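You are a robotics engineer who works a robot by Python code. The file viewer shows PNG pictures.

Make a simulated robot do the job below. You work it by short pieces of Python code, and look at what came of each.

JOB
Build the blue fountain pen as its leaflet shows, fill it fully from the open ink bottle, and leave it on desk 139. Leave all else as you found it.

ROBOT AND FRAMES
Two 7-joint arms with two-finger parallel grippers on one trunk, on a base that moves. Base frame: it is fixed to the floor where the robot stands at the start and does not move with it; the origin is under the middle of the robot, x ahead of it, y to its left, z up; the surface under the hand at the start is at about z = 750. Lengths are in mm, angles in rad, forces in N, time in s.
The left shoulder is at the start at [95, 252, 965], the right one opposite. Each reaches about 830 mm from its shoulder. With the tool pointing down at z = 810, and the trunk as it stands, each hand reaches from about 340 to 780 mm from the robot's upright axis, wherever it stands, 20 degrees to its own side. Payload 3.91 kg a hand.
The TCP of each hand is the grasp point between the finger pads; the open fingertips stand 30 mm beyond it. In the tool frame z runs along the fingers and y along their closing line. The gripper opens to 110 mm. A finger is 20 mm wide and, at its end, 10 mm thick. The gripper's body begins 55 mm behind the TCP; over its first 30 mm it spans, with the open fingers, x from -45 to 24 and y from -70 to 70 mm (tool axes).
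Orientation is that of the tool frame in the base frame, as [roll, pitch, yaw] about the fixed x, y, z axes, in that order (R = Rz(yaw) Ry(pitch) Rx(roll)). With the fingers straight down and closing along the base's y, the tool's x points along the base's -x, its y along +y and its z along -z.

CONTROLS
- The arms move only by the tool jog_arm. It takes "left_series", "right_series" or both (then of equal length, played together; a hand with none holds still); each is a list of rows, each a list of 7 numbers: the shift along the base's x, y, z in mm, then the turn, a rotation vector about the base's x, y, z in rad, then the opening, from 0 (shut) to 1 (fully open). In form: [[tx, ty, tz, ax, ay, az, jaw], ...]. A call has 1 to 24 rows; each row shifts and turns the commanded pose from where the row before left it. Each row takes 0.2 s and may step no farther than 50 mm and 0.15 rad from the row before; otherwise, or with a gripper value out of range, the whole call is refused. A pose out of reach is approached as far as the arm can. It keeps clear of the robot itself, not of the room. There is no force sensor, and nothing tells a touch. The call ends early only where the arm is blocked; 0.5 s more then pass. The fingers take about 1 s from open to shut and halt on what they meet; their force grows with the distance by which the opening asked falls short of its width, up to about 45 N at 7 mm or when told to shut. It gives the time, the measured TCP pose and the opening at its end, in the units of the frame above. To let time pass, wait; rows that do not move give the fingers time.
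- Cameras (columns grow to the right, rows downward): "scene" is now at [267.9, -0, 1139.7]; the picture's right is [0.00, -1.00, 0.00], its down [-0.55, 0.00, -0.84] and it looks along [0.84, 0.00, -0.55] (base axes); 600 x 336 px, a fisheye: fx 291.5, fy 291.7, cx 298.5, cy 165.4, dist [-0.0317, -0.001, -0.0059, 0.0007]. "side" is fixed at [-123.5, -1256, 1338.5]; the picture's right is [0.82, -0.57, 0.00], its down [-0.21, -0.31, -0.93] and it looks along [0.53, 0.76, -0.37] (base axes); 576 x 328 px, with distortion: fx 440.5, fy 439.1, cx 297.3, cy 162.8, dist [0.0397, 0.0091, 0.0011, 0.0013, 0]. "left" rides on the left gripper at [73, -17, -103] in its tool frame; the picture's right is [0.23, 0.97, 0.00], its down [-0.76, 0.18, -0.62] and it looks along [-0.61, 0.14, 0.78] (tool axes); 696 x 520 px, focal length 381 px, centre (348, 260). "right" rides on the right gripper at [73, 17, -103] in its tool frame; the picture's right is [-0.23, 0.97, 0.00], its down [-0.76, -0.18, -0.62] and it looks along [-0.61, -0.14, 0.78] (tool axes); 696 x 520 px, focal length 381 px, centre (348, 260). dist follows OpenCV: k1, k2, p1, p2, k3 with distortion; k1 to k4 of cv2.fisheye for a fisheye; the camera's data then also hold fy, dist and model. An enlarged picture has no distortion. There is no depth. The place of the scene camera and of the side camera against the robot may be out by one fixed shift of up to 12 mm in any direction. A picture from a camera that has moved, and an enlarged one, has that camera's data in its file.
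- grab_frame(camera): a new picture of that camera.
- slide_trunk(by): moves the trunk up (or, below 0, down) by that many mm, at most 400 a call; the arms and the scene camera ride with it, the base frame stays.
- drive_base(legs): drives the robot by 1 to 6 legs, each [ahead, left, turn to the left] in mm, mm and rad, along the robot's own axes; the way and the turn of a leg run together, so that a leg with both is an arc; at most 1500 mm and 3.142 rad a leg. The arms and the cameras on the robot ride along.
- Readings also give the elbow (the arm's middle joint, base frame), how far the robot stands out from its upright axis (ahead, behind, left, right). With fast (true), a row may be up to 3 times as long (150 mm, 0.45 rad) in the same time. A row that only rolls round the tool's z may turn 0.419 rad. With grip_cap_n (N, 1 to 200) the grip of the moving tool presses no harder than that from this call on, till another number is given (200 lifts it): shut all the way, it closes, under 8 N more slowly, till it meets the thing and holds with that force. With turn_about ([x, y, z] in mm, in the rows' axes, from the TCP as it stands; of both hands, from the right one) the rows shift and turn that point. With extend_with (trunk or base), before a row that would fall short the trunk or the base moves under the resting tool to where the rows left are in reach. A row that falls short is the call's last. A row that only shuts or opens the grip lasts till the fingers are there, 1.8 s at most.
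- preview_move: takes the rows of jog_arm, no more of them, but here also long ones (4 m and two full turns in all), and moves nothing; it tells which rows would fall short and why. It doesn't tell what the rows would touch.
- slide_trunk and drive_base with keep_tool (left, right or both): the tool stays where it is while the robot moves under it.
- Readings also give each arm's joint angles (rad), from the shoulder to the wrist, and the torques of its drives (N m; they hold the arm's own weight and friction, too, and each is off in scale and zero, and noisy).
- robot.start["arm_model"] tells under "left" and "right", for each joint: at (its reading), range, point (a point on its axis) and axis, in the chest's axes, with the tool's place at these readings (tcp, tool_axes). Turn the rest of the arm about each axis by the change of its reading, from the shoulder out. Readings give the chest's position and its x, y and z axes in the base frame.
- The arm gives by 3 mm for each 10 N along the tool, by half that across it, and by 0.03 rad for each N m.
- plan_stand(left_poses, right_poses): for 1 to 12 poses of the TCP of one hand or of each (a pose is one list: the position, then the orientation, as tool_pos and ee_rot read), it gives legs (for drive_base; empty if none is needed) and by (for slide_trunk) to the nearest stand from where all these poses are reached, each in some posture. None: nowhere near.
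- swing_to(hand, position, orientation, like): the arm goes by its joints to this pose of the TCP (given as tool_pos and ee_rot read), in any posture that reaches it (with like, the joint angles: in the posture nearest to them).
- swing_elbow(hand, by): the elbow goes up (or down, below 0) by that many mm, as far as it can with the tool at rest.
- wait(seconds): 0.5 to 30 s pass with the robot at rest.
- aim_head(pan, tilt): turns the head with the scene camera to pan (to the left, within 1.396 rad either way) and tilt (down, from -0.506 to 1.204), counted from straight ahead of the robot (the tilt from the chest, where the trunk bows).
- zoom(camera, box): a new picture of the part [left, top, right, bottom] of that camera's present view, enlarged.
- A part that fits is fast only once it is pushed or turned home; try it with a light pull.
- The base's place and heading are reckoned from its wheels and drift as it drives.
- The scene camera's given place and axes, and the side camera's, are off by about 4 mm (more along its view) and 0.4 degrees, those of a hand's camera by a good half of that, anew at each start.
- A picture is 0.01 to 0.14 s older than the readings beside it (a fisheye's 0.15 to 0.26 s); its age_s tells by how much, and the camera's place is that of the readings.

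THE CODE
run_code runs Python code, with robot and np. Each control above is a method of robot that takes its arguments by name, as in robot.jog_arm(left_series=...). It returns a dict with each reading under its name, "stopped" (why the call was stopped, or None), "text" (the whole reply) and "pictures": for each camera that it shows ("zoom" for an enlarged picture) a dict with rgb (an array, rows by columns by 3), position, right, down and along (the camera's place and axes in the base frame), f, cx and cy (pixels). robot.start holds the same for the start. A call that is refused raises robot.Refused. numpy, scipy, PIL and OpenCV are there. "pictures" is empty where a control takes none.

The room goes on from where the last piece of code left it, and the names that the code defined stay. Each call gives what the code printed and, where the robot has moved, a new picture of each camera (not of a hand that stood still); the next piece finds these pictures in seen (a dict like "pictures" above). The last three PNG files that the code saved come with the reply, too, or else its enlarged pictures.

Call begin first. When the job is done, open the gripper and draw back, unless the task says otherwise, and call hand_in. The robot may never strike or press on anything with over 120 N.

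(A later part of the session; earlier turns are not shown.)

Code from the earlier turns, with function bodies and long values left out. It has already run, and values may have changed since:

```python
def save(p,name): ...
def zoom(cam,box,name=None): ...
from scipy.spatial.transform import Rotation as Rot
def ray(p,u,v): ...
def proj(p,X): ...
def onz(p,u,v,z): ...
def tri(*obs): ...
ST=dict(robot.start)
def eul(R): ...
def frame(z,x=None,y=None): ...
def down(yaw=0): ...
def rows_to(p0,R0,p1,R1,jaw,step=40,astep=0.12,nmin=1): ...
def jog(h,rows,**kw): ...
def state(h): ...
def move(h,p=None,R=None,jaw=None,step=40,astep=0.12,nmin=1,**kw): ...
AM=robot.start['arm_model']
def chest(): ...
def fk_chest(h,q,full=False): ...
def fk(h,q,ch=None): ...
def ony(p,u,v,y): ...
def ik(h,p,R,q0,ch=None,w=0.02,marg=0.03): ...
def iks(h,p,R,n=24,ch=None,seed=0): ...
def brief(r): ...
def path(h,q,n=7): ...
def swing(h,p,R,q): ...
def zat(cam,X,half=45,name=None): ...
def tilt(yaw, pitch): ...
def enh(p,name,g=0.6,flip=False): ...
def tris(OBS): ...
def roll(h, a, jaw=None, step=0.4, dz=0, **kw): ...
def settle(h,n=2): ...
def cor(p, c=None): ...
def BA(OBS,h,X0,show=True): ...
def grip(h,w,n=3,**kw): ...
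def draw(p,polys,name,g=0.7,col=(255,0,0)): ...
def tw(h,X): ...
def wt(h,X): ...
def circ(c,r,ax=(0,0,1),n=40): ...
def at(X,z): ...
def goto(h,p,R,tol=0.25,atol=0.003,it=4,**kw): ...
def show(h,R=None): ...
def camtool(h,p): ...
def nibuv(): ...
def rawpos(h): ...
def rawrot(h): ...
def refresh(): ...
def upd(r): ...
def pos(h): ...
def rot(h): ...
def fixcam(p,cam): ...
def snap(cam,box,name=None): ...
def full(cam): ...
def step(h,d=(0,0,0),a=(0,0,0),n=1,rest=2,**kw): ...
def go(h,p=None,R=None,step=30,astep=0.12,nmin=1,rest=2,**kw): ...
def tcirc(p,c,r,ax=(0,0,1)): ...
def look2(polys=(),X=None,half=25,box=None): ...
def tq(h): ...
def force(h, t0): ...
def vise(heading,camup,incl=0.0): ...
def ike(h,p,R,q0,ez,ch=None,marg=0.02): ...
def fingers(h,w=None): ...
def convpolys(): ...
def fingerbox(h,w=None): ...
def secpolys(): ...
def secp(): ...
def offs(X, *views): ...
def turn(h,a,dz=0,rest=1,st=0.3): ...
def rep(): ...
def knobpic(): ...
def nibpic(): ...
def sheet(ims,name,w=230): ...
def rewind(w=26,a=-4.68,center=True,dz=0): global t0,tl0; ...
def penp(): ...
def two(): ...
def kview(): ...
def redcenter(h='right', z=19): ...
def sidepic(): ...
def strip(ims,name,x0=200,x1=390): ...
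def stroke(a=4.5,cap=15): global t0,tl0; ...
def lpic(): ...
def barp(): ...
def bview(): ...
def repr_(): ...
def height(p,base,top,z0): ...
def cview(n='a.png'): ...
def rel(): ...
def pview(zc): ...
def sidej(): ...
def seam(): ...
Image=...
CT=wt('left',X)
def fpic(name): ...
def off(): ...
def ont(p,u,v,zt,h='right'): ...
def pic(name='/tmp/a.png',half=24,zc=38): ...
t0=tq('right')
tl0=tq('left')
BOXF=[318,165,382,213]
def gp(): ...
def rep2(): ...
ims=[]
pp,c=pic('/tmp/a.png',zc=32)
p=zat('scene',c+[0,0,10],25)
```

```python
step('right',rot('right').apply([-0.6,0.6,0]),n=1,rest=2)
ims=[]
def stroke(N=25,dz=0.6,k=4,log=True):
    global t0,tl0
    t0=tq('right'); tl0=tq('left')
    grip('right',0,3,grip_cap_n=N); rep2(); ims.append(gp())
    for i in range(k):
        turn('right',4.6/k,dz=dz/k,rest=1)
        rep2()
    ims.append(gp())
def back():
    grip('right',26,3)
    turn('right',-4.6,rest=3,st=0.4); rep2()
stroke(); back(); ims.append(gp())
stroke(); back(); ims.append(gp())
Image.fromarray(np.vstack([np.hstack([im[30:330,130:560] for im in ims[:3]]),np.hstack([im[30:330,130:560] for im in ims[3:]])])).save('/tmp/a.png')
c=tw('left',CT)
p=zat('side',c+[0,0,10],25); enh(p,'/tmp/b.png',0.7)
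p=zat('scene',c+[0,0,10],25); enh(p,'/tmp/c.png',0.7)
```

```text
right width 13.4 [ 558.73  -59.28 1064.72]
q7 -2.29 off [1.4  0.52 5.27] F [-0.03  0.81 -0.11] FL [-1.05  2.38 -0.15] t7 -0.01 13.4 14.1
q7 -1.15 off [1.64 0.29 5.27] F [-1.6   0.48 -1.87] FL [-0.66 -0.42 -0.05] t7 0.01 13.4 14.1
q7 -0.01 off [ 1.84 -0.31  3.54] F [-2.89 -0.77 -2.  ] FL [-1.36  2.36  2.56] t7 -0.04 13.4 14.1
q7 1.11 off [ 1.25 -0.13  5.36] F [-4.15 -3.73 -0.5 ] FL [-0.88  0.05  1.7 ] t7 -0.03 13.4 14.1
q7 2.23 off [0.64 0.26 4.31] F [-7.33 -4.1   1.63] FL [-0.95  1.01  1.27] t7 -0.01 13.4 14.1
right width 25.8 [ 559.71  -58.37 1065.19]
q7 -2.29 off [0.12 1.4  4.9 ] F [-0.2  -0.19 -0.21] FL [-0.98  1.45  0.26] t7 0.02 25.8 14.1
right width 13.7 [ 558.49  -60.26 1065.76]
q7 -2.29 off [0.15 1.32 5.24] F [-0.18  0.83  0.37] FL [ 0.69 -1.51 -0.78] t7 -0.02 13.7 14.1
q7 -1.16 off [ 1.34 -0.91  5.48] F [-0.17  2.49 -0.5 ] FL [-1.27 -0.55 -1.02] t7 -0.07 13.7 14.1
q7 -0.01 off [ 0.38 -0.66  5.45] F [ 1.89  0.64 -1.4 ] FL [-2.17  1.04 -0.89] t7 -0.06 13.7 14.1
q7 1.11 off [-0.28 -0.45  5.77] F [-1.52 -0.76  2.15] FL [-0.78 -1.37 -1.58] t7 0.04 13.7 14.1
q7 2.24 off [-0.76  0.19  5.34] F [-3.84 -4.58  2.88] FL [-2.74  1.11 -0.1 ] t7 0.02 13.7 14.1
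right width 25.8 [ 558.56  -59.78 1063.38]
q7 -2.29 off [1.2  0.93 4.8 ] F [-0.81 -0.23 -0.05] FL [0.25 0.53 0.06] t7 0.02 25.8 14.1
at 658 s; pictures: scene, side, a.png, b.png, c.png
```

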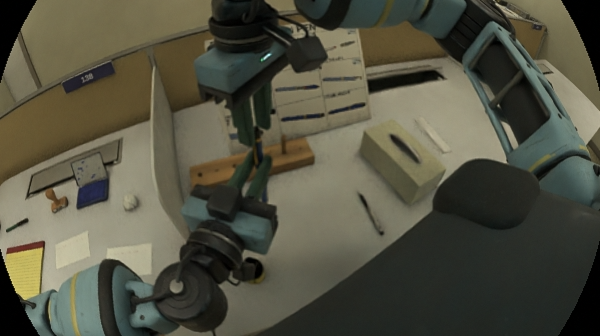

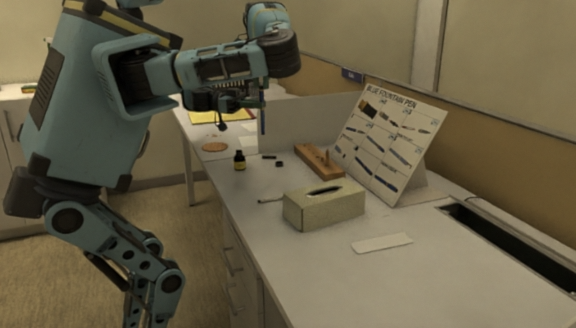

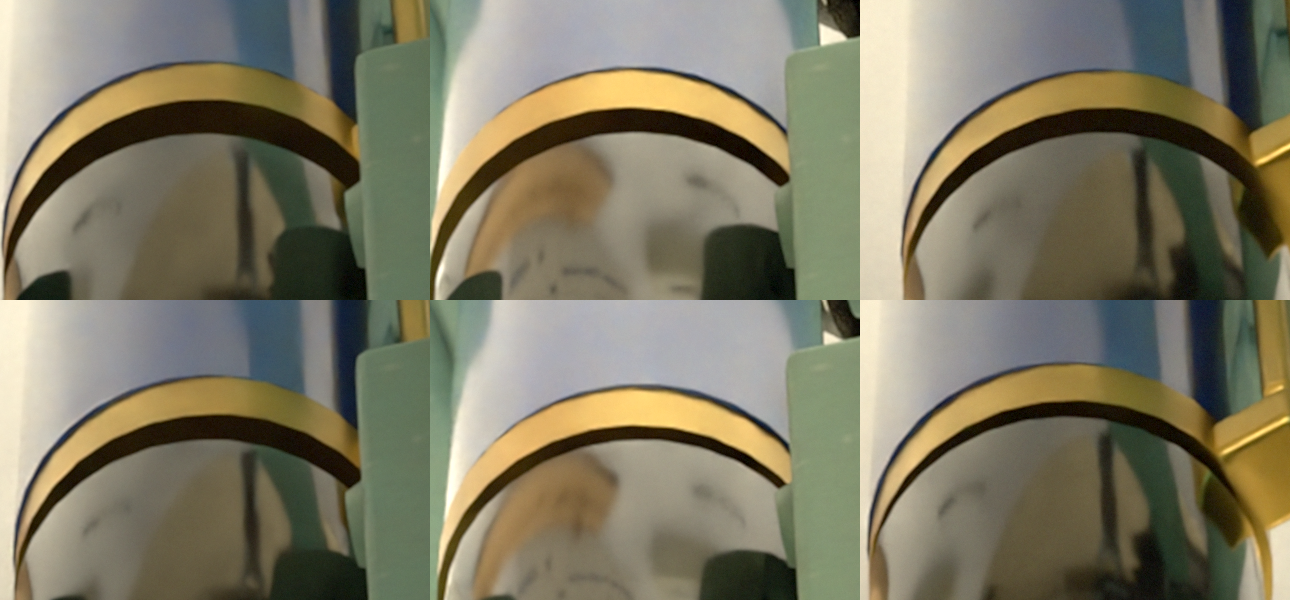

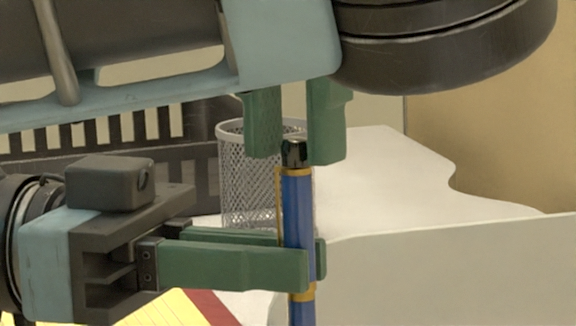

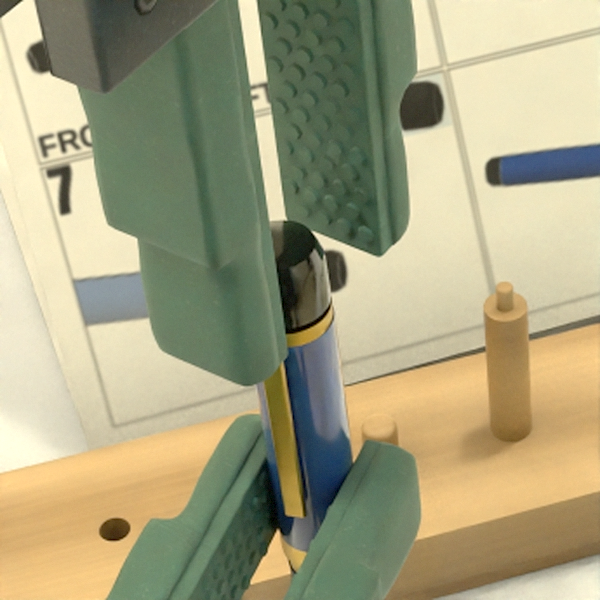

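```python
ims=[]
step('right',rot('right').apply([0,-0.2,0]),n=1,rest=1)
stroke(N=15,dz=0.5,k=8)
c=tw('left',CT)
Image.fromarray(np.hstack([im[30:330,130:560] for im in ims])).save('/tmp/a.png')
p=zat('scene',c+[0,0,0],20); enh(p,'/tmp/c.png',0.7)
```

```text
right width 13.7 [ 560.06  -59.23 1064.99]
q7 -2.29 off [1.18 0.6  4.78] F [-0.04  0.77  0.36] FL [-0.98  0.91 -0.12] t7 -0.02 13.7 14.1
q7 -1.72 off [2.   0.57 4.76] F [ 0.3   2.17 -0.68] FL [-0.96  1.08 -0.66] t7 -0.08 13.7 14.1
q7 -1.15 off [1.93 0.76 4.17] F [ 0.75  0.35 -5.76] FL [-2.74 -0.92 -2.92] t7 0.05 13.5 14.1
q7 -0.58 off [ 1.84 -0.84  4.92] F [1.03 1.52 0.94] FL [-1.69  1.43  0.7 ] t7 -0.07 13.5 14.1
q7 0.0 off [ 1.07 -1.52  5.96] F [ 0.62 -2.07  0.6 ] FL [-0.84 -0.95 -0.15] t7 -0.01 13.5 14.1
q7 0.55 off [ 0.56 -0.89  4.47] F [-2.78 -2.14 -1.33] FL [-1.5   0.74  2.32] t7 0.03 13.5 14.1
q7 1.12 off [ 0.09 -0.17  5.45] F [-1.94 -1.46 -0.91] FL [-1.29 -0.46  3.23] t7 -0.08 13.5 14.1
q7 1.68 off [ 0.14 -0.35  4.81] F [-4.91 -2.79  1.71] FL [-2.29  0.74  3.56] t7 -0.06 13.5 14.1
q7 2.24 off [ 0.37 -0.27  4.46] F [-6.21 -3.23 -0.1 ] FL [-0.89 -0.33  2.48] t7 0.01 13.5 14.1
at 668 s; pictures: scene, right, left, side, a.png, c.png
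```

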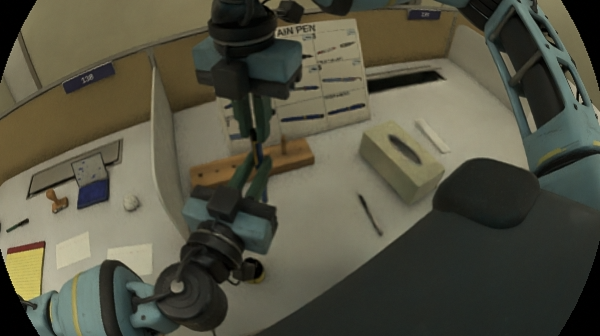

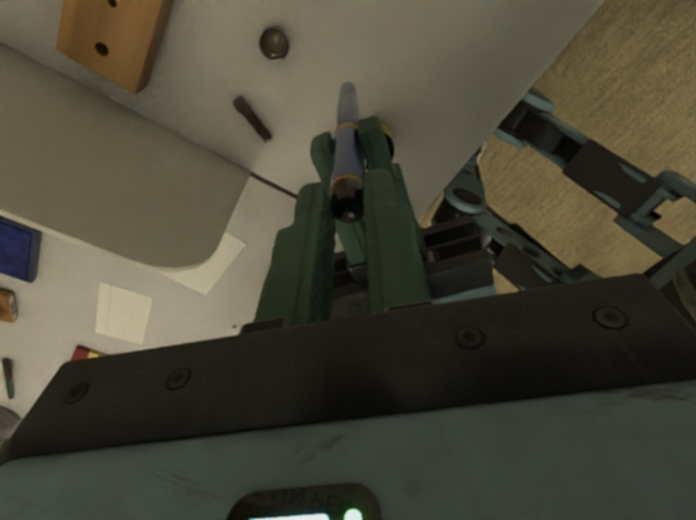

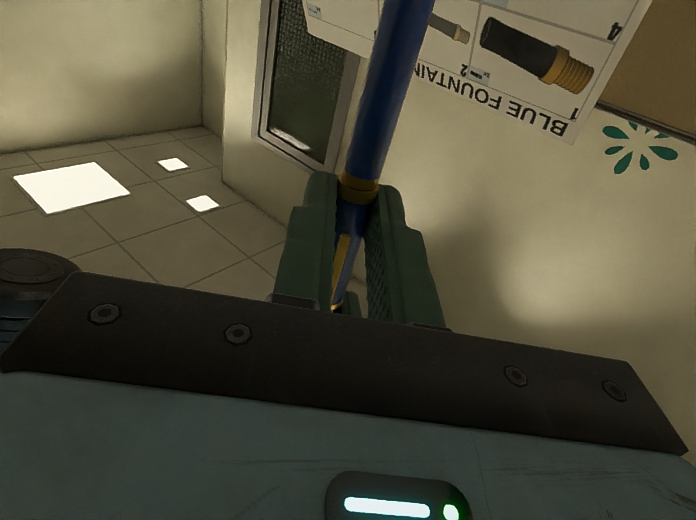

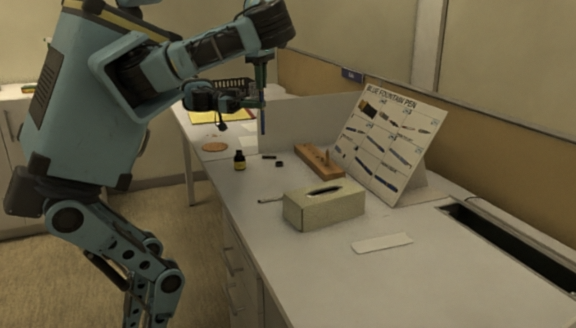

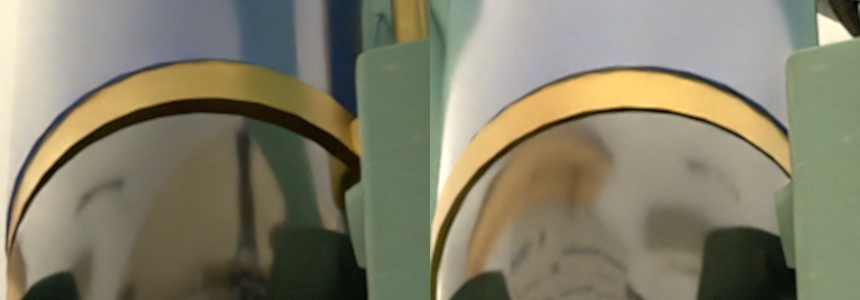

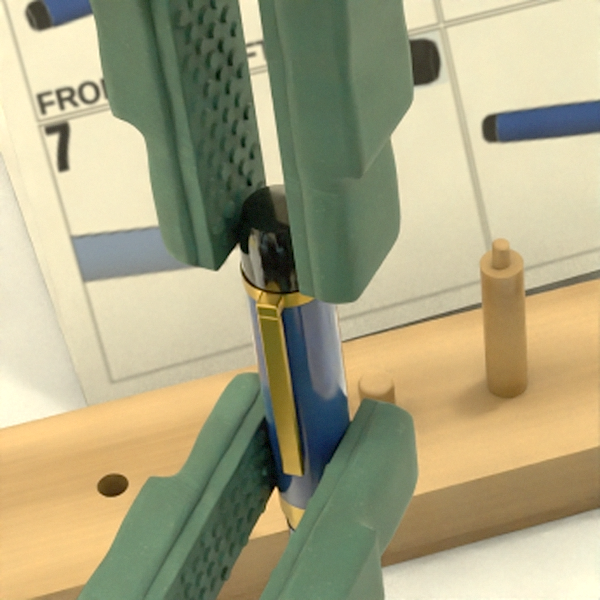

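```python
back()
step('right',(0,0,-1.0),n=1,rest=2)
ims=[gp()]
t0=tq('right'); tl0=tq('left')
grip('right',0,3,grip_cap_n=15); rep2(); ims.append(gp())
for i in range(8):
    turn('right',0.5,dz=0.03,rest=2)
    rep2(); ims.append(gp())
    if abs(tq('right')[6])>0.2: break
while len(ims)%5: ims.append(np.zeros_like(ims[0]))
Image.fromarray(np.vstack([np.hstack([im[30:300,170:490] for im in ims[k:k+5]]) for k in range(0,len(ims),5)])).save('/tmp/a.png')
c=tw('left',CT)
p=zat('scene',c+[0,0,0],20); enh(p,'/tmp/c.png',0.7)
```

```text
right width 25.6 [ 560.09  -60.11 1066.15]
q7 -2.29 off [1.49 0.89 5.44] F [-0.7  -0.06  1.05] FL [-0.35 -1.39 -1.29] t7 0.03 25.6 14.1
right width 14.2 [ 560.4   -60.84 1064.3 ]
q7 -2.29 off [0.66 1.38 4.45] F [-0.53 -0.15  0.01] FL [-0.39  0.67  0.48] t7 -0.03 14.2 14.1
q7 -1.78 off [1.18 1.25 3.79] F [-1.05 -1.67  0.11] FL [0.01 2.12 0.79] t7 -0.08 14.2 14.1
q7 -1.29 off [ 2.29 -0.18  3.89] F [-2.87 -3.03  1.63] FL [-1.25  1.16  0.28] t7 -0.07 14.1 14.1
q7 -0.79 off [ 2.04 -0.8   4.05] F [-1.49 -2.84  0.64] FL [-0.43 -0.05 -0.28] t7 -0.08 14.1 14.1
q7 -0.3 off [ 1.82 -0.28  5.05] F [-1.04 -2.01  1.02] FL [-0.84  1.58  1.78] t7 -0.08 14.1 14.1
q7 0.19 off [ 1.82 -0.42  4.67] F [-0.7  -2.28 -0.76] FL [0.18 0.25 1.45] t7 -0.08 14.1 14.1
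q7 0.69 off [ 0.65 -1.13  5.12] F [-2.73 -4.29  0.58] FL [-1.11  1.55 -0.05] t7 -0.02 14.3 14.1
q7 1.17 off [ 0.49 -0.35  3.81] F [-4.66 -4.64  0.68] FL [ 0.1   0.73 -0.38] t7 0.0 14.2 14.1
q7 1.67 off [ 1.01 -0.23  3.84] F [-5.26 -4.78  2.1 ] FL [-0.53  0.53 -0.3 ] t7 0.11 13.7 14.1
at 682 s; pictures: scene, right, left, side, a.png, c.png
```

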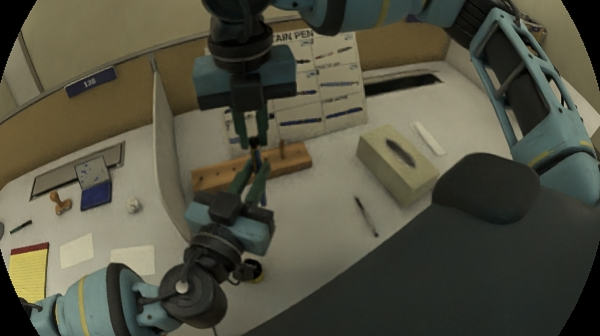

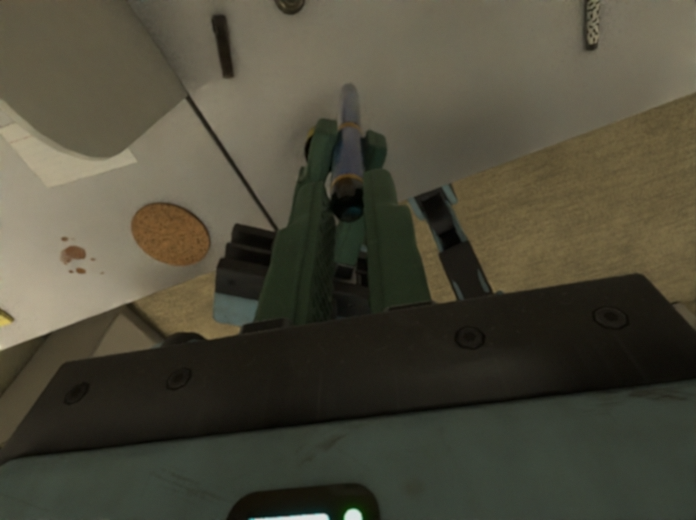

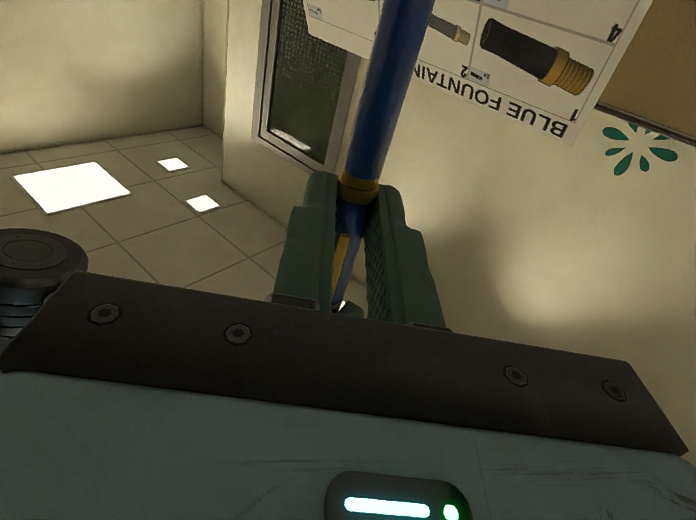

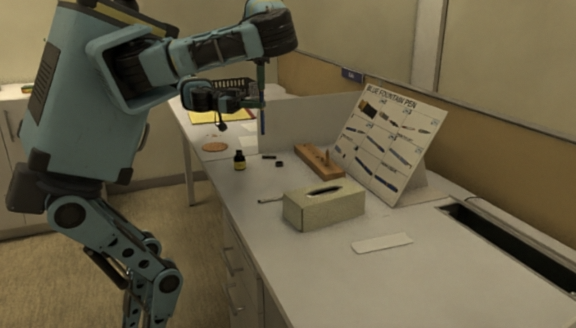

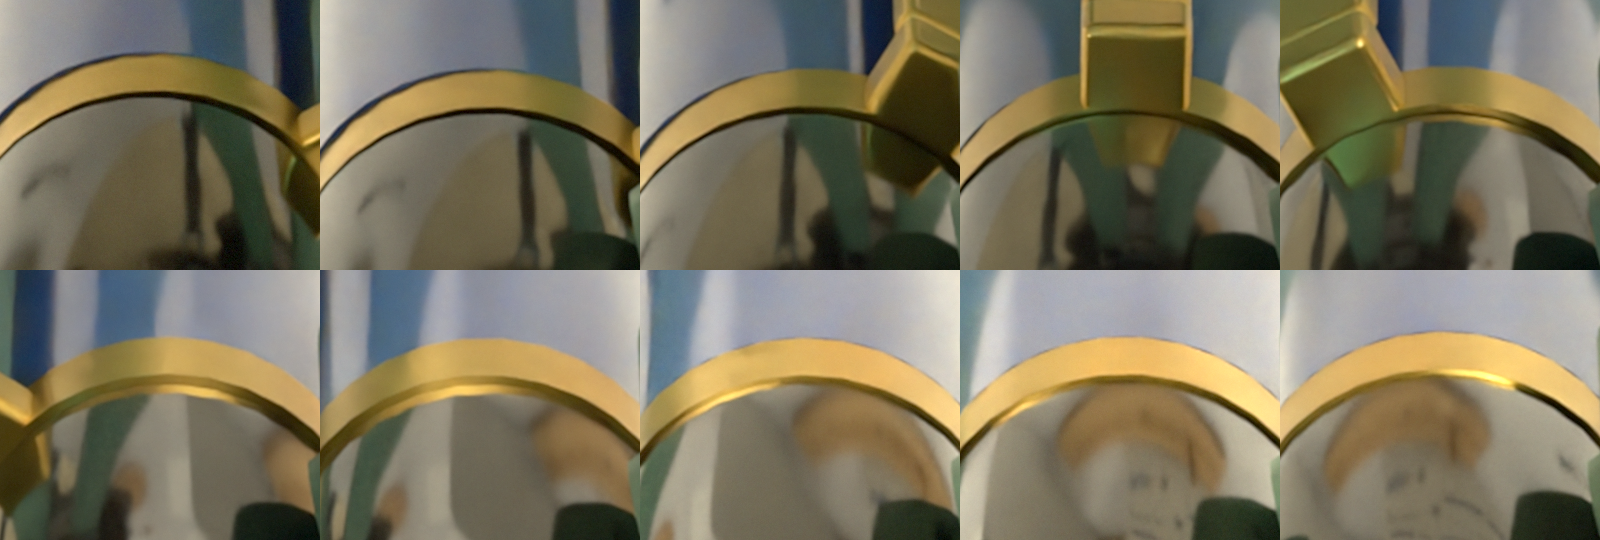

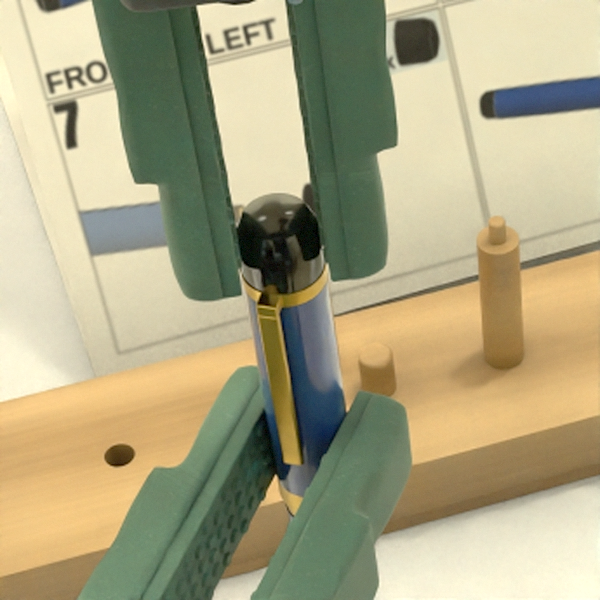

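```python
ims=[gp()]
for i in range(4):
    turn('right',0.15,rest=2)
    rep2(); print('   L',tq('left')[4:]); ims.append(gp())
Image.fromarray(np.hstack([im[30:420,170:490] for im in ims])).save('/tmp/a.png')
c=tw('left',CT)
p=zat('scene',c+[0,0,0],20); enh(p,'/tmp/c.png',0.7)
```

```text
q7 1.82 off [0.25 0.65 4.47] F [-4.29 -3.93  1.61] FL [-0.46  0.25 -0.21] t7 -0.01 14.0 14.1
   L [-0.91 -0.21 -0.08]
q7 1.97 off [ 0.45 -0.01  3.8 ] F [-3.83 -3.54  1.02] FL [-0.33  1.45  0.55] t7 0.01 13.9 14.1
   L [-0.84 -0.17 -0.06]
q7 2.12 off [0.74 0.02 4.93] F [-4.8  -5.36  2.7 ] FL [-0.69 -1.09  0.94] t7 -0.04 13.7 13.9
   L [-1.01 -0.17  0.03]
q7 2.26 off [0.94 0.98 3.82] F [-3.07 -2.27  1.6 ] FL [ 0.63 -1.72  1.72] t7 0.1 13.7 13.9
   L [-0.9  -0.14 -0.04]
at 685 s; pictures: scene, right, left, side, a.png, c.png
```

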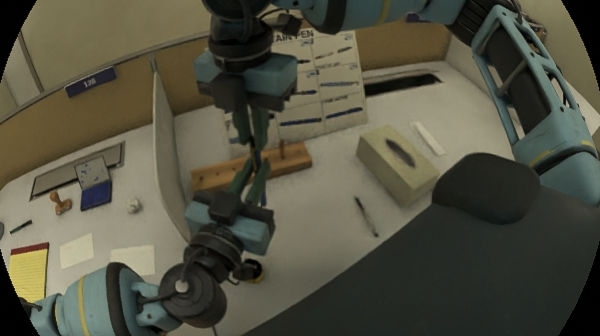

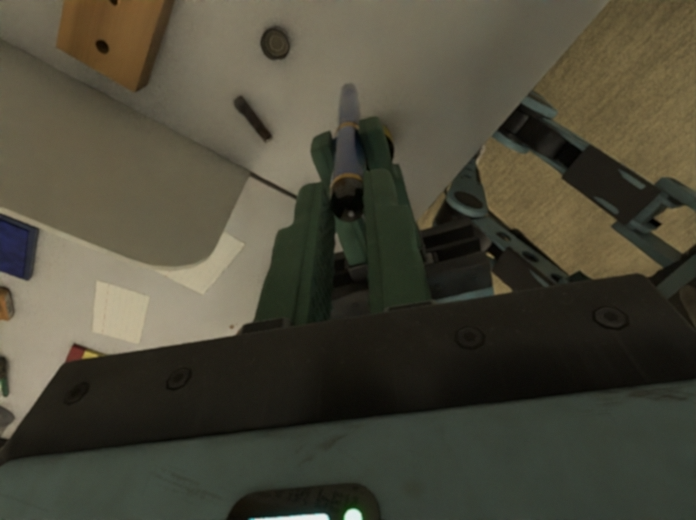

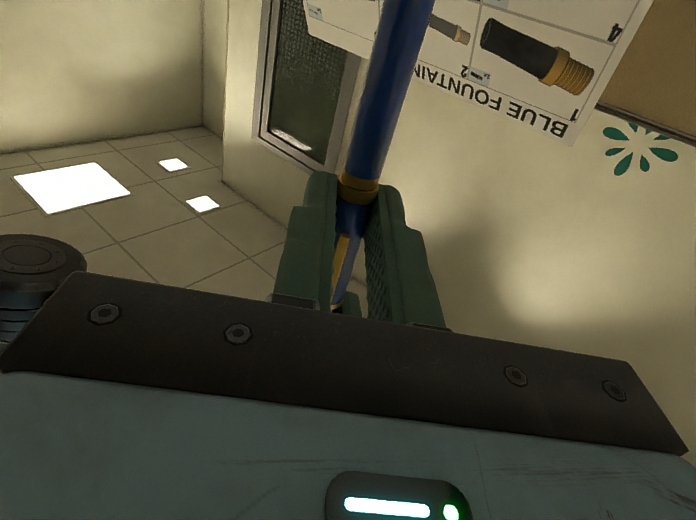

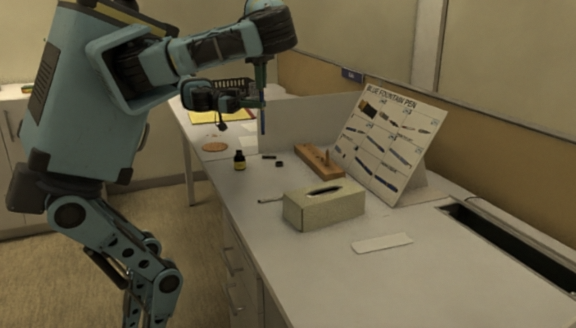

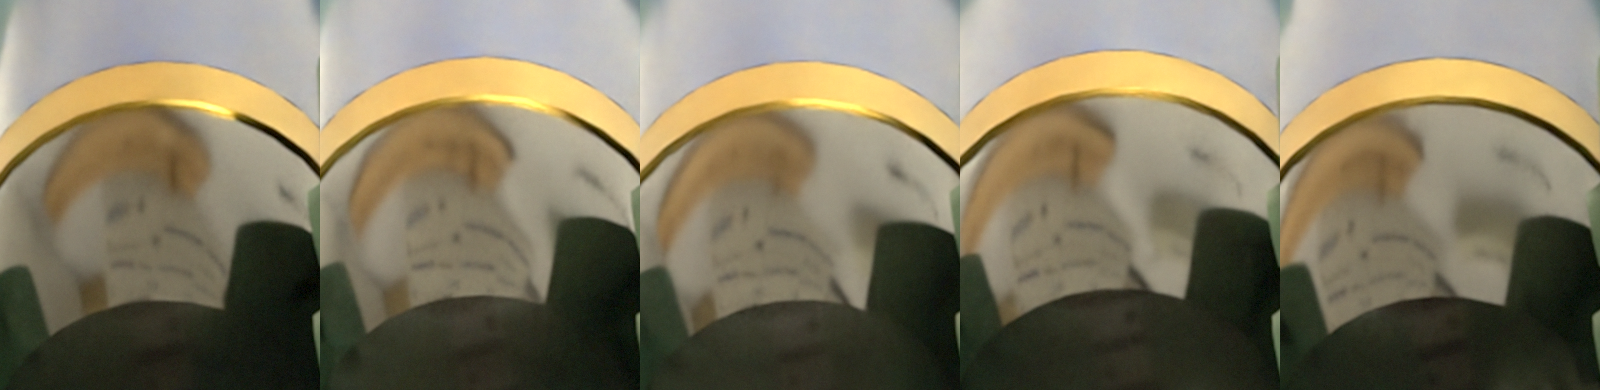

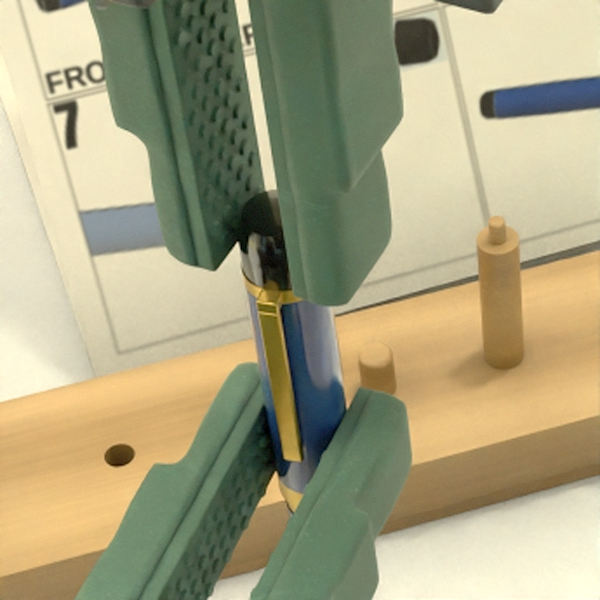

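```python
grip('right',26,3)
turn('right',-1.6,rest=3,st=0.4); rep2()
step('right',(0,0,-0.7),n=1,rest=2)
t0=tq('right'); tl0=tq('left')
grip('right',0,3,grip_cap_n=28); rep2()
ims=[gp()]
for i in range(4):
    turn('right',0.2,rest=2)
    rep2(); print('   L',tq('left')[4:]); ims.append(gp())
Image.fromarray(np.hstack([im[30:420,170:490] for im in ims])).save('/tmp/a.png')
c=tw('left',CT)
p=zat('scene',c+[0,0,0],20); enh(p,'/tmp/c.png',0.7)
```

```text
right width 25.6 [ 559.95  -59.36 1064.28]
q7 0.69 off [ 1.86 -1.15  3.4 ] F [-0.43 -0.96 -0.49] FL [-0.17 -0.09  1.09] t7 0.03 25.6 13.9
right width 13.8 [ 560.28  -59.52 1063.  ]
q7 0.69 off [ 1.53 -0.92  3.19] F [-0.72 -1.26 -0.25] FL [0.27 0.18 0.72] t7 -0.02 13.8 13.9
q7 0.89 off [ 0.97 -0.92  2.89] F [-0.2   0.03 -0.38] FL [-1.65  4.1   0.73] t7 -0.04 13.6 13.9
   L [-0.88 -0.19 -0.11]
q7 1.09 off [ 0.8  -1.01  2.95] F [-1.56 -2.29 -0.12] FL [-0.13  2.1   0.36] t7 0.17 13.6 13.9
   L [-1.02 -0.06 -0.1 ]
q7 1.28 off [-0.42 -0.47  3.62] F [-1.86 -2.42 -1.66] FL [-1.29  3.45  3.11] t7 0.03 14.1 13.9
   L [-0.59 -0.19 -0.12]
q7 1.49 off [ 1.14 -0.83  3.99] F [ 0.37 -1.28 -2.94] FL [-0.47  1.96  3.53] t7 0.0 13.8 13.9
   L [-0.48 -0.09 -0.1 ]
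at 692 s; pictures: scene, right, left, side, a.png, c.png
```

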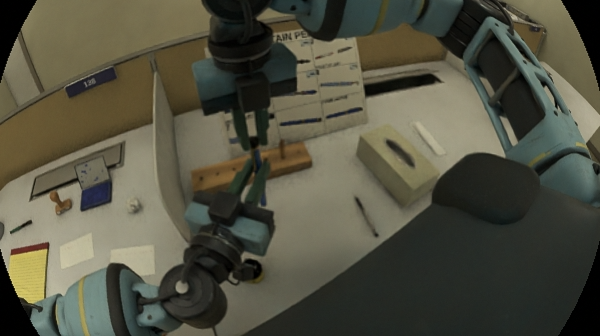

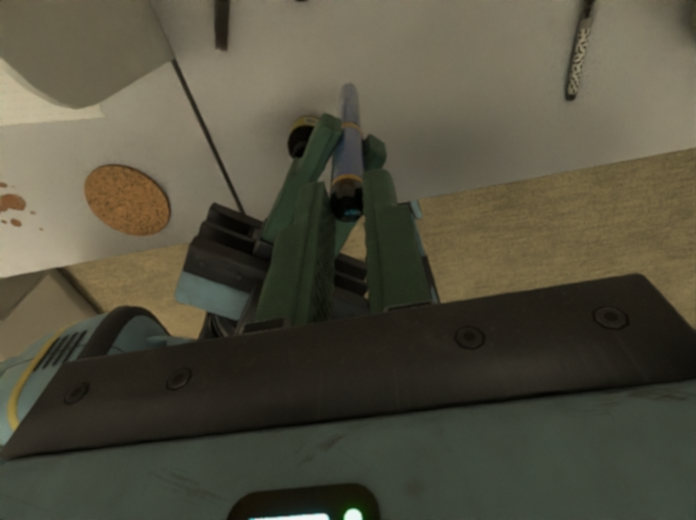

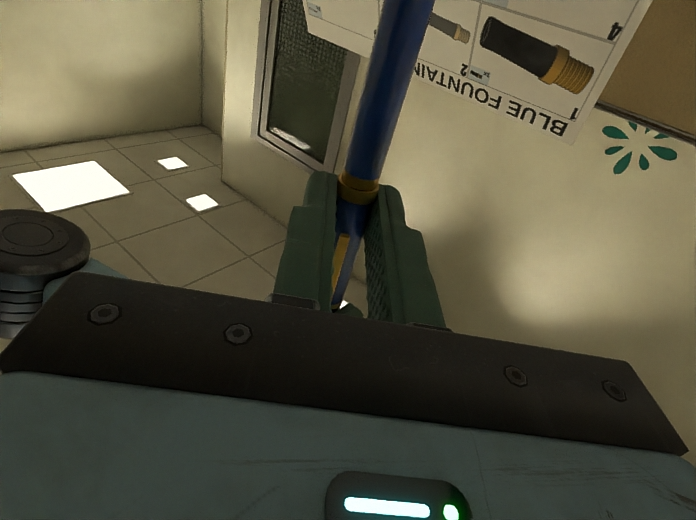

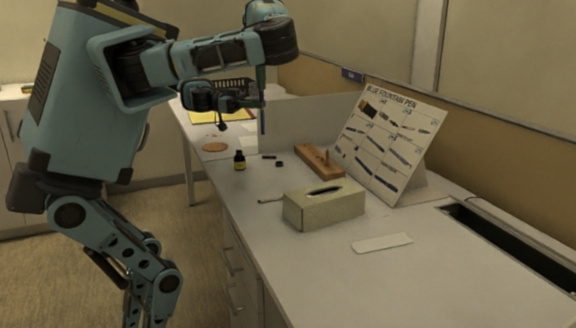

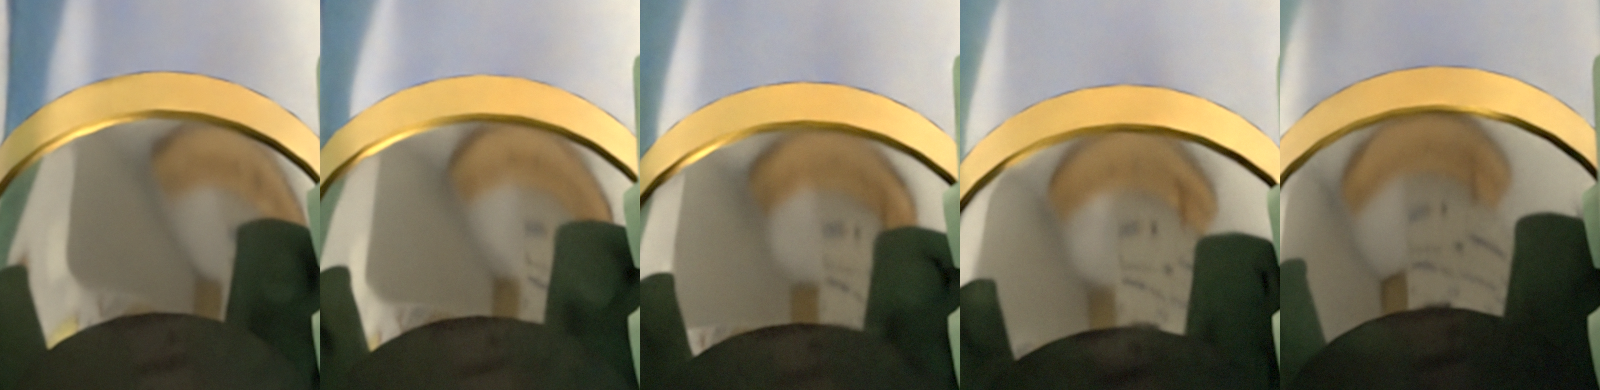

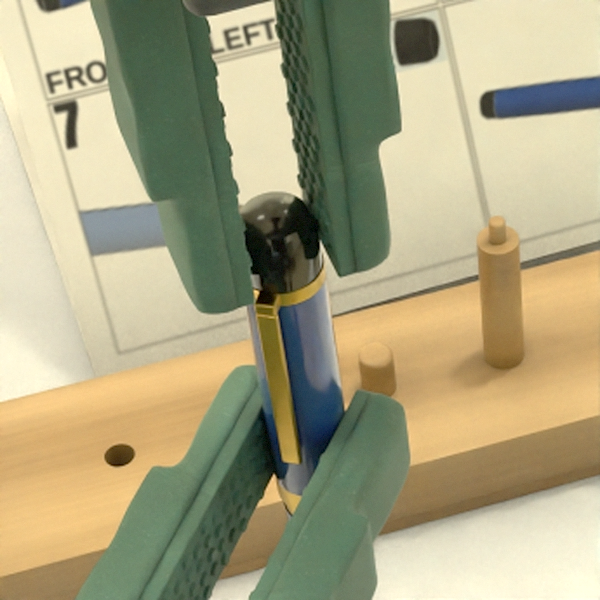

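```python
grip('right',32,3)
step('right',(0,0,45),n=3,rest=1)
turn('right',-2.6,rest=1,st=0.4)
c=tw('left',CT)
p=zat('scene',c+[0,0,-10],25); enh(p,'/tmp/a.png',0.7)
go('right',[520,-330,1090],down(-0.3))
state('right');state('left')
p=zat('side',c+[0,0,-60],25); enh(p,'/tmp/b.png',0.7)
p=zat('left',tw('left',[12,0,22]),35); enh(p,'/tmp/c.png',0.7)
```

```text
right width 32.6 [ 559.56  -58.91 1063.68]
right at [ 517.66 -328.46 1090.29] err [-2.34  1.54  0.29] [0.0021, 0.0017, -0.01] raw [ 0.04 -1.24 -1.59] w 32.6
right [ 517.66 -328.46 1090.29] [3.14, -0.004, 2.83] w 32.6 q [2.215, 1.379, -1.335, 1.96, -1.368, 1.939, -2.211] elb [270.2, -469.0, 1161.7]
left [545.24 -41.65 983.16] [-2.079, 1.569, -2.977] w 13.9 q [1.574, 0.262, -1.674, 2.056, -0.482, -0.916, 1.55] elb [477.2, 409.2, 991.7]
at 699 s; pictures: scene, right, left, side, a.png, b.png, c.png
```

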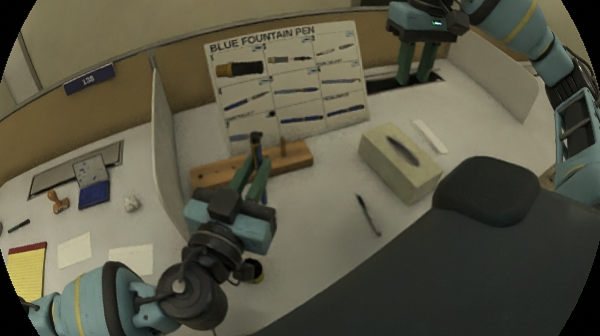

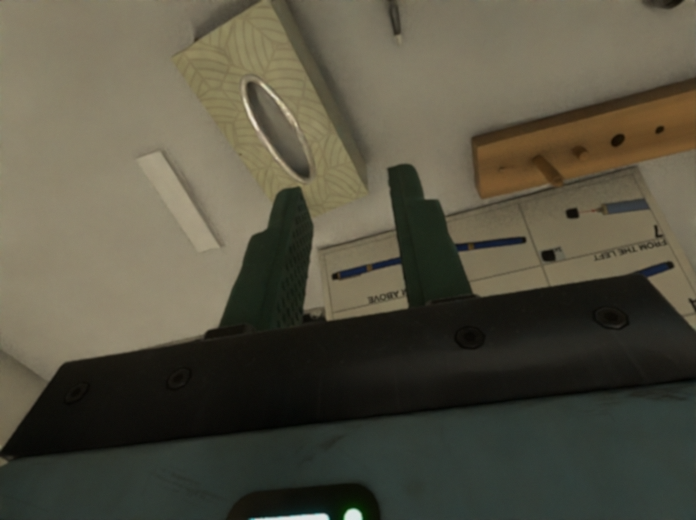

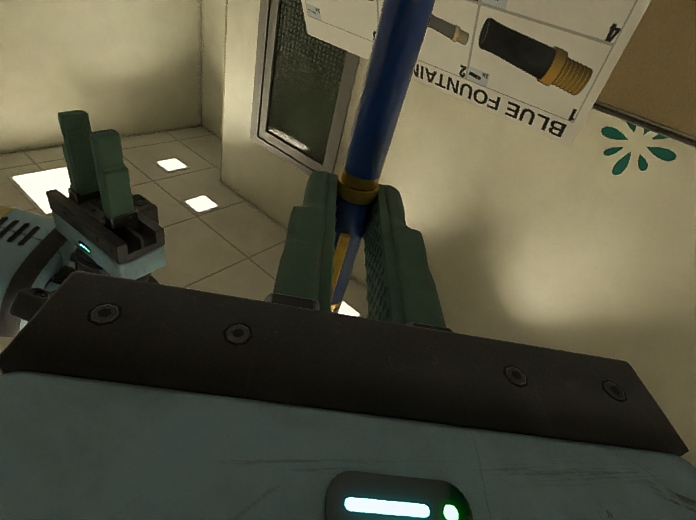

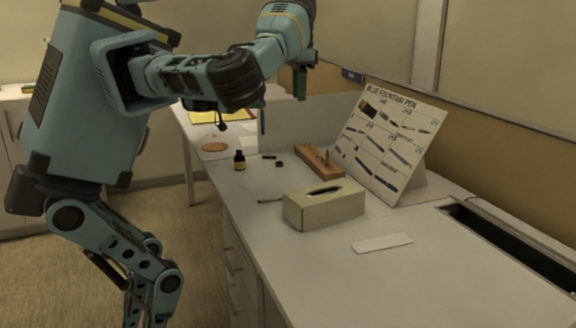

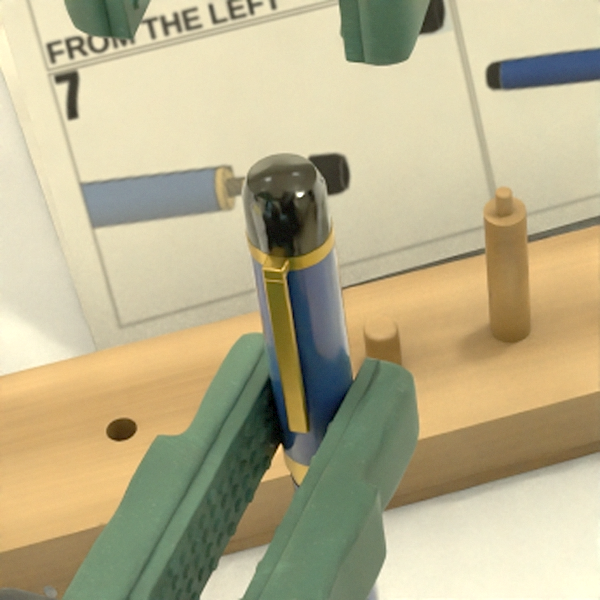

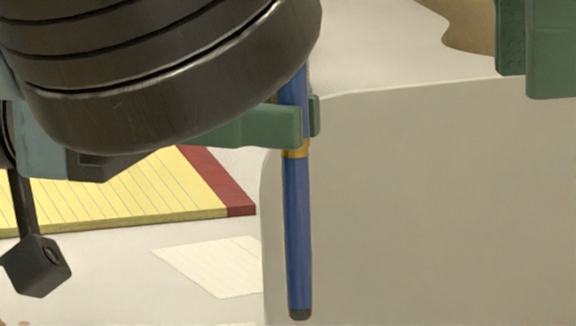

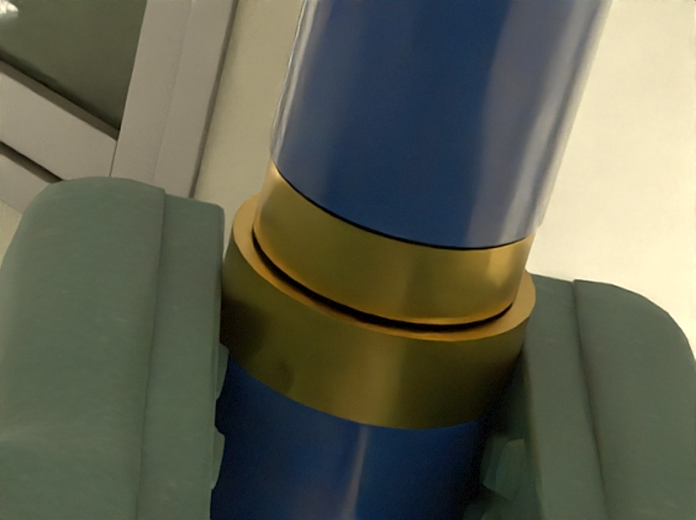

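```python
from scipy.spatial.transform import Slerp
print(np.array(AM['left']['range']))
RZ=down(-0.9)
P1=np.array([565,-130,930.]); P2=np.array([570,-160,783.])
q=np.array(ST['left_joint angles']); p0=pos('left'); sl=Slerp([0,1],Rot.concatenate([rot('left'),RZ]))
for s in np.linspace(0,1,7):
    q,e1,e2=ik('left',p0+(P1-p0)*s,sl(s),q); _,_,pts,_=fk('left',q); print(q.round(2),round(e1,1),round(e2,3),'sh',pts[1].round(),'elb',pts[3].round(),'wr',pts[5].round())
for s in np.linspace(0,1,4):
    q,e1,e2=ik('left',P1+(P2-P1)*s,RZ,q); _,_,pts,_=fk('left',q); print(q.round(2),round(e1,1),round(e2,3),'elb',pts[3].round(),'wr',pts[5].round())
rows=rows_to(pos('left'),rot('left'),P1,RZ,0,40,0.14,1)+rows_to(P1,RZ,P2,RZ,0,45,0.14,1)
print(len(rows)); print(robot.preview_move(left_series=rows)['text'][:1500])
```

```text
[[-1.15  2.97]
 [-0.4   2.57]
 [-2.57  2.57]
 [ 0.03  2.51]
 [-2.86  2.86]
 [-2.01  2.01]
 [-3.    3.  ]]
[ 1.57  0.26 -1.67  2.06 -0.48 -0.92  1.55] 0.0 0.0 sh [ 182.  355. 1141.] elb [476. 412. 992.] wr [427. 107. 983.]
[ 1.74  0.19 -1.7   2.04 -0.04 -0.99  1.43] 0.0 0.0 sh [ 182.  355. 1141.] elb [ 500.  389. 1042.] wr [ 434.   87. 1023.]
[ 1.88  0.1  -1.69  1.96  0.39 -1.02  1.31] 0.0 0.0 sh [ 182.  355. 1141.] elb [ 512.  359. 1087.] wr [ 449.   58. 1060.]
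[ 1.96 -0.   -1.66  1.8   0.79 -1.07  1.11] 0.0 0.0 sh [ 182.  355. 1141.] elb [ 514.  324. 1114.] wr [ 472.   20. 1091.]
[ 1.98 -0.13 -1.6   1.56  1.12 -1.19  0.88] 0.0 0.0 sh [ 182.  355. 1141.] elb [ 508.  282. 1121.] wr [ 499.  -26. 1112.]
[ 1.97 -0.29 -1.56  1.24  1.34 -1.37  0.65] 0.0 0.0 sh [ 182.  355. 1141.] elb [ 491.  230. 1121.] wr [ 531.  -77. 1122.]
[ 1.98 -0.37 -1.57  1.05  1.51 -1.47  0.52] 19.8 0.093 sh [ 182.  355. 1141.] elb [ 481.  206. 1124.] wr [ 556.  -94. 1119.]
[ 1.98 -0.37 -1.57  1.05  1.51 -1.47  0.52] 19.8 0.093 elb [ 481.  206. 1124.] wr [ 556.  -94. 1119.]
[ 1.85 -0.37 -1.57  1.03  1.38 -1.42  0.51] 26.0 0.122 elb [ 476.  206. 1086.] wr [ 554.  -92. 1071.]
[ 1.72 -0.37 -1.57  1.    1.25 -1.36  0.49] 33.4 0.154 elb [ 467.  206. 1050.] wr [ 551.  -90. 1023.]
[ 1.61 -0.37 -1.57  0.96  1.14 -1.28  0.46] 42.2 0.19 elb [ 455.  206. 1017.] wr [547. -86. 975.]
16
left hand would fall short: row 11, 12, 14, 15, 16 (row 11: the arm would meet the robot's body; short by 8.0 mm and 0.14 rad; no clear posture reaches the last pose from here; it does with the base 0.0 mm ahead and -100.0 to the left; with extend_with the robot looks for a place from which the rows are in reach)
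at 699 s; pictures: scene, side
```

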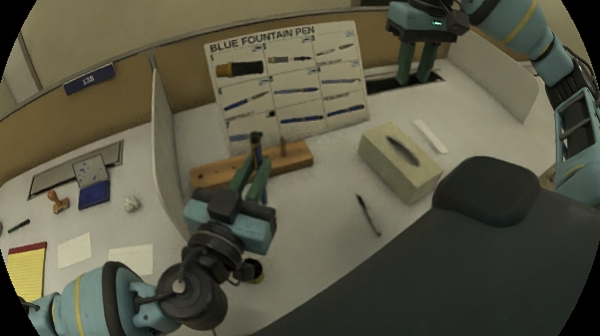

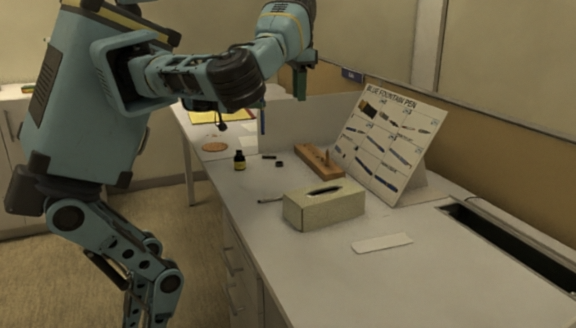

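```python
r=robot.wait(seconds=0.5); upd(r)
print(r['text'][:2500])
e=RZ.as_euler('xyz').tolist()
print(robot.plan_stand(left_poses=[[570,-160,783]+e,[565,-140,930]+e]))
p=full('side'); enh(p,'/tmp/a.png',0.6)
```

```text
time: 699.4
left_tool_pos: [546.5, -41.9, 983.0]
left_ee_rot: [-2.218, 1.57, -3.117]
left_width: 13.9
left_joint angles: [1.573, 0.262, -1.674, 2.056, -0.482, -0.916, 1.55]
left_joint torques: [14.97, -2.09, 7.28, 2.78, -0.93, -0.01, -0.06]
left_elbow: [477.2, 409.2, 991.7]
right_tool_pos: [517.5, -329.6, 1088.7]
right_ee_rot: [-3.141, -0.002, 2.829]
right_width: 32.6
right_joint angles: [2.215, 1.379, -1.337, 1.96, -1.37, 1.939, -2.208]
right_joint torques: [9.95, -2.12, 7.42, -1.12, 0.02, -0.06, 0.01]
right_elbow: [270.2, -469.0, 1161.7]
trunk travel left (down, up): [-404.0, 111.0]
robot x, y, heading: [117.6, 103.3, -0.002]
stands out: [460.0, 289.0, 371.0, 641.0]
chest position: [163.6, 103.3, 1149.6]
chest axes: [[0.8954, -0.0025, -0.4452], [0.0028, 1.0, 0.0], [0.4452, -0.0012, 0.8954]]
head pan, tilt: [-0.6, 0.85]
{'stopped': None, 'text': 'legs: [[0.0, -75.0, 0.0], [0.0, 0.0, -0.262]]\nby: -100.0', 'legs': [[0.0, -75.0, 0.0], [0.0, 0.0, -0.262]], 'by': -100.0, 'pictures': {}}
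at 699 s; pictures: scene, left, side, a.png
```

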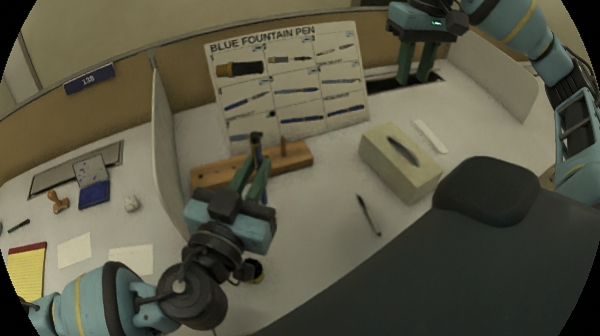

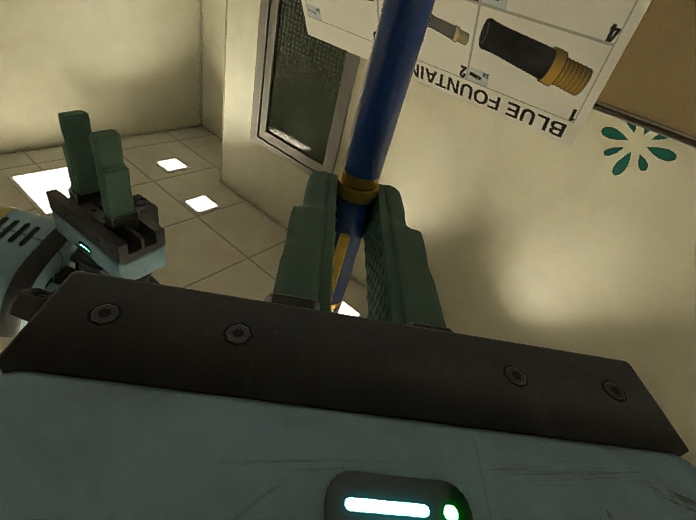

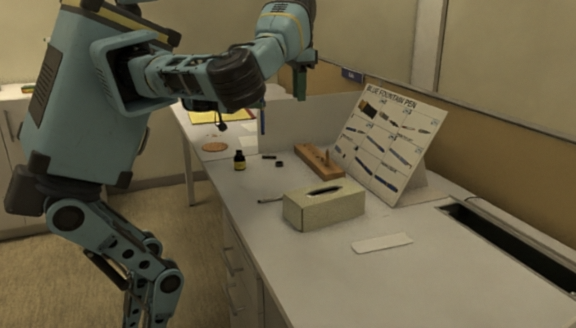

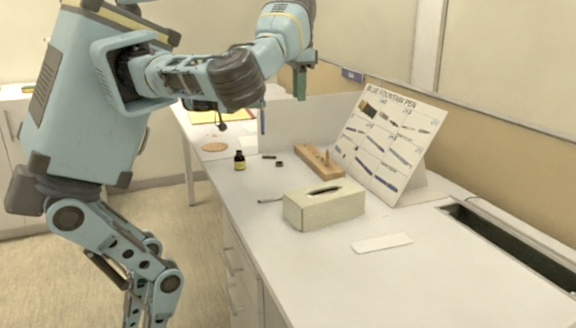

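```python
ps=full('side')
for uv,z in [((225,205),750),((283,327),750),((208,173),750)]: print(onz(ps,*uv,z))
r=robot.aim_head(pan=-1.2,tilt=1.2); upd(r)
p=full('scene'); enh(p,'/tmp/a.png',0.6)
go('right',[400,-380,1090],down(-1.4))
p=full('right'); enh(p,'/tmp/b.png',0.6); PRb=p
state('right')
```

```text
[ 351.3  -197.12  750.  ]
[ 223.09 -705.82  750.  ]
[408.39  51.19 750.  ]
right at [ 400.9  -383.25 1091.11] err [ 0.9  -3.25  1.11] [-0.0074, -0.0006, 0.01] raw [-1.   -0.45  0.09] w 32.6
right [ 400.9  -383.25 1091.11] [-3.14, 0.006, 1.752] w 32.6 q [2.199, 1.761, -1.204, 2.18, -1.285, 2.016, -1.278] elb [141.9, -481.0, 1142.4]
at 703 s; pictures: scene, right, side, a.png, b.png
```

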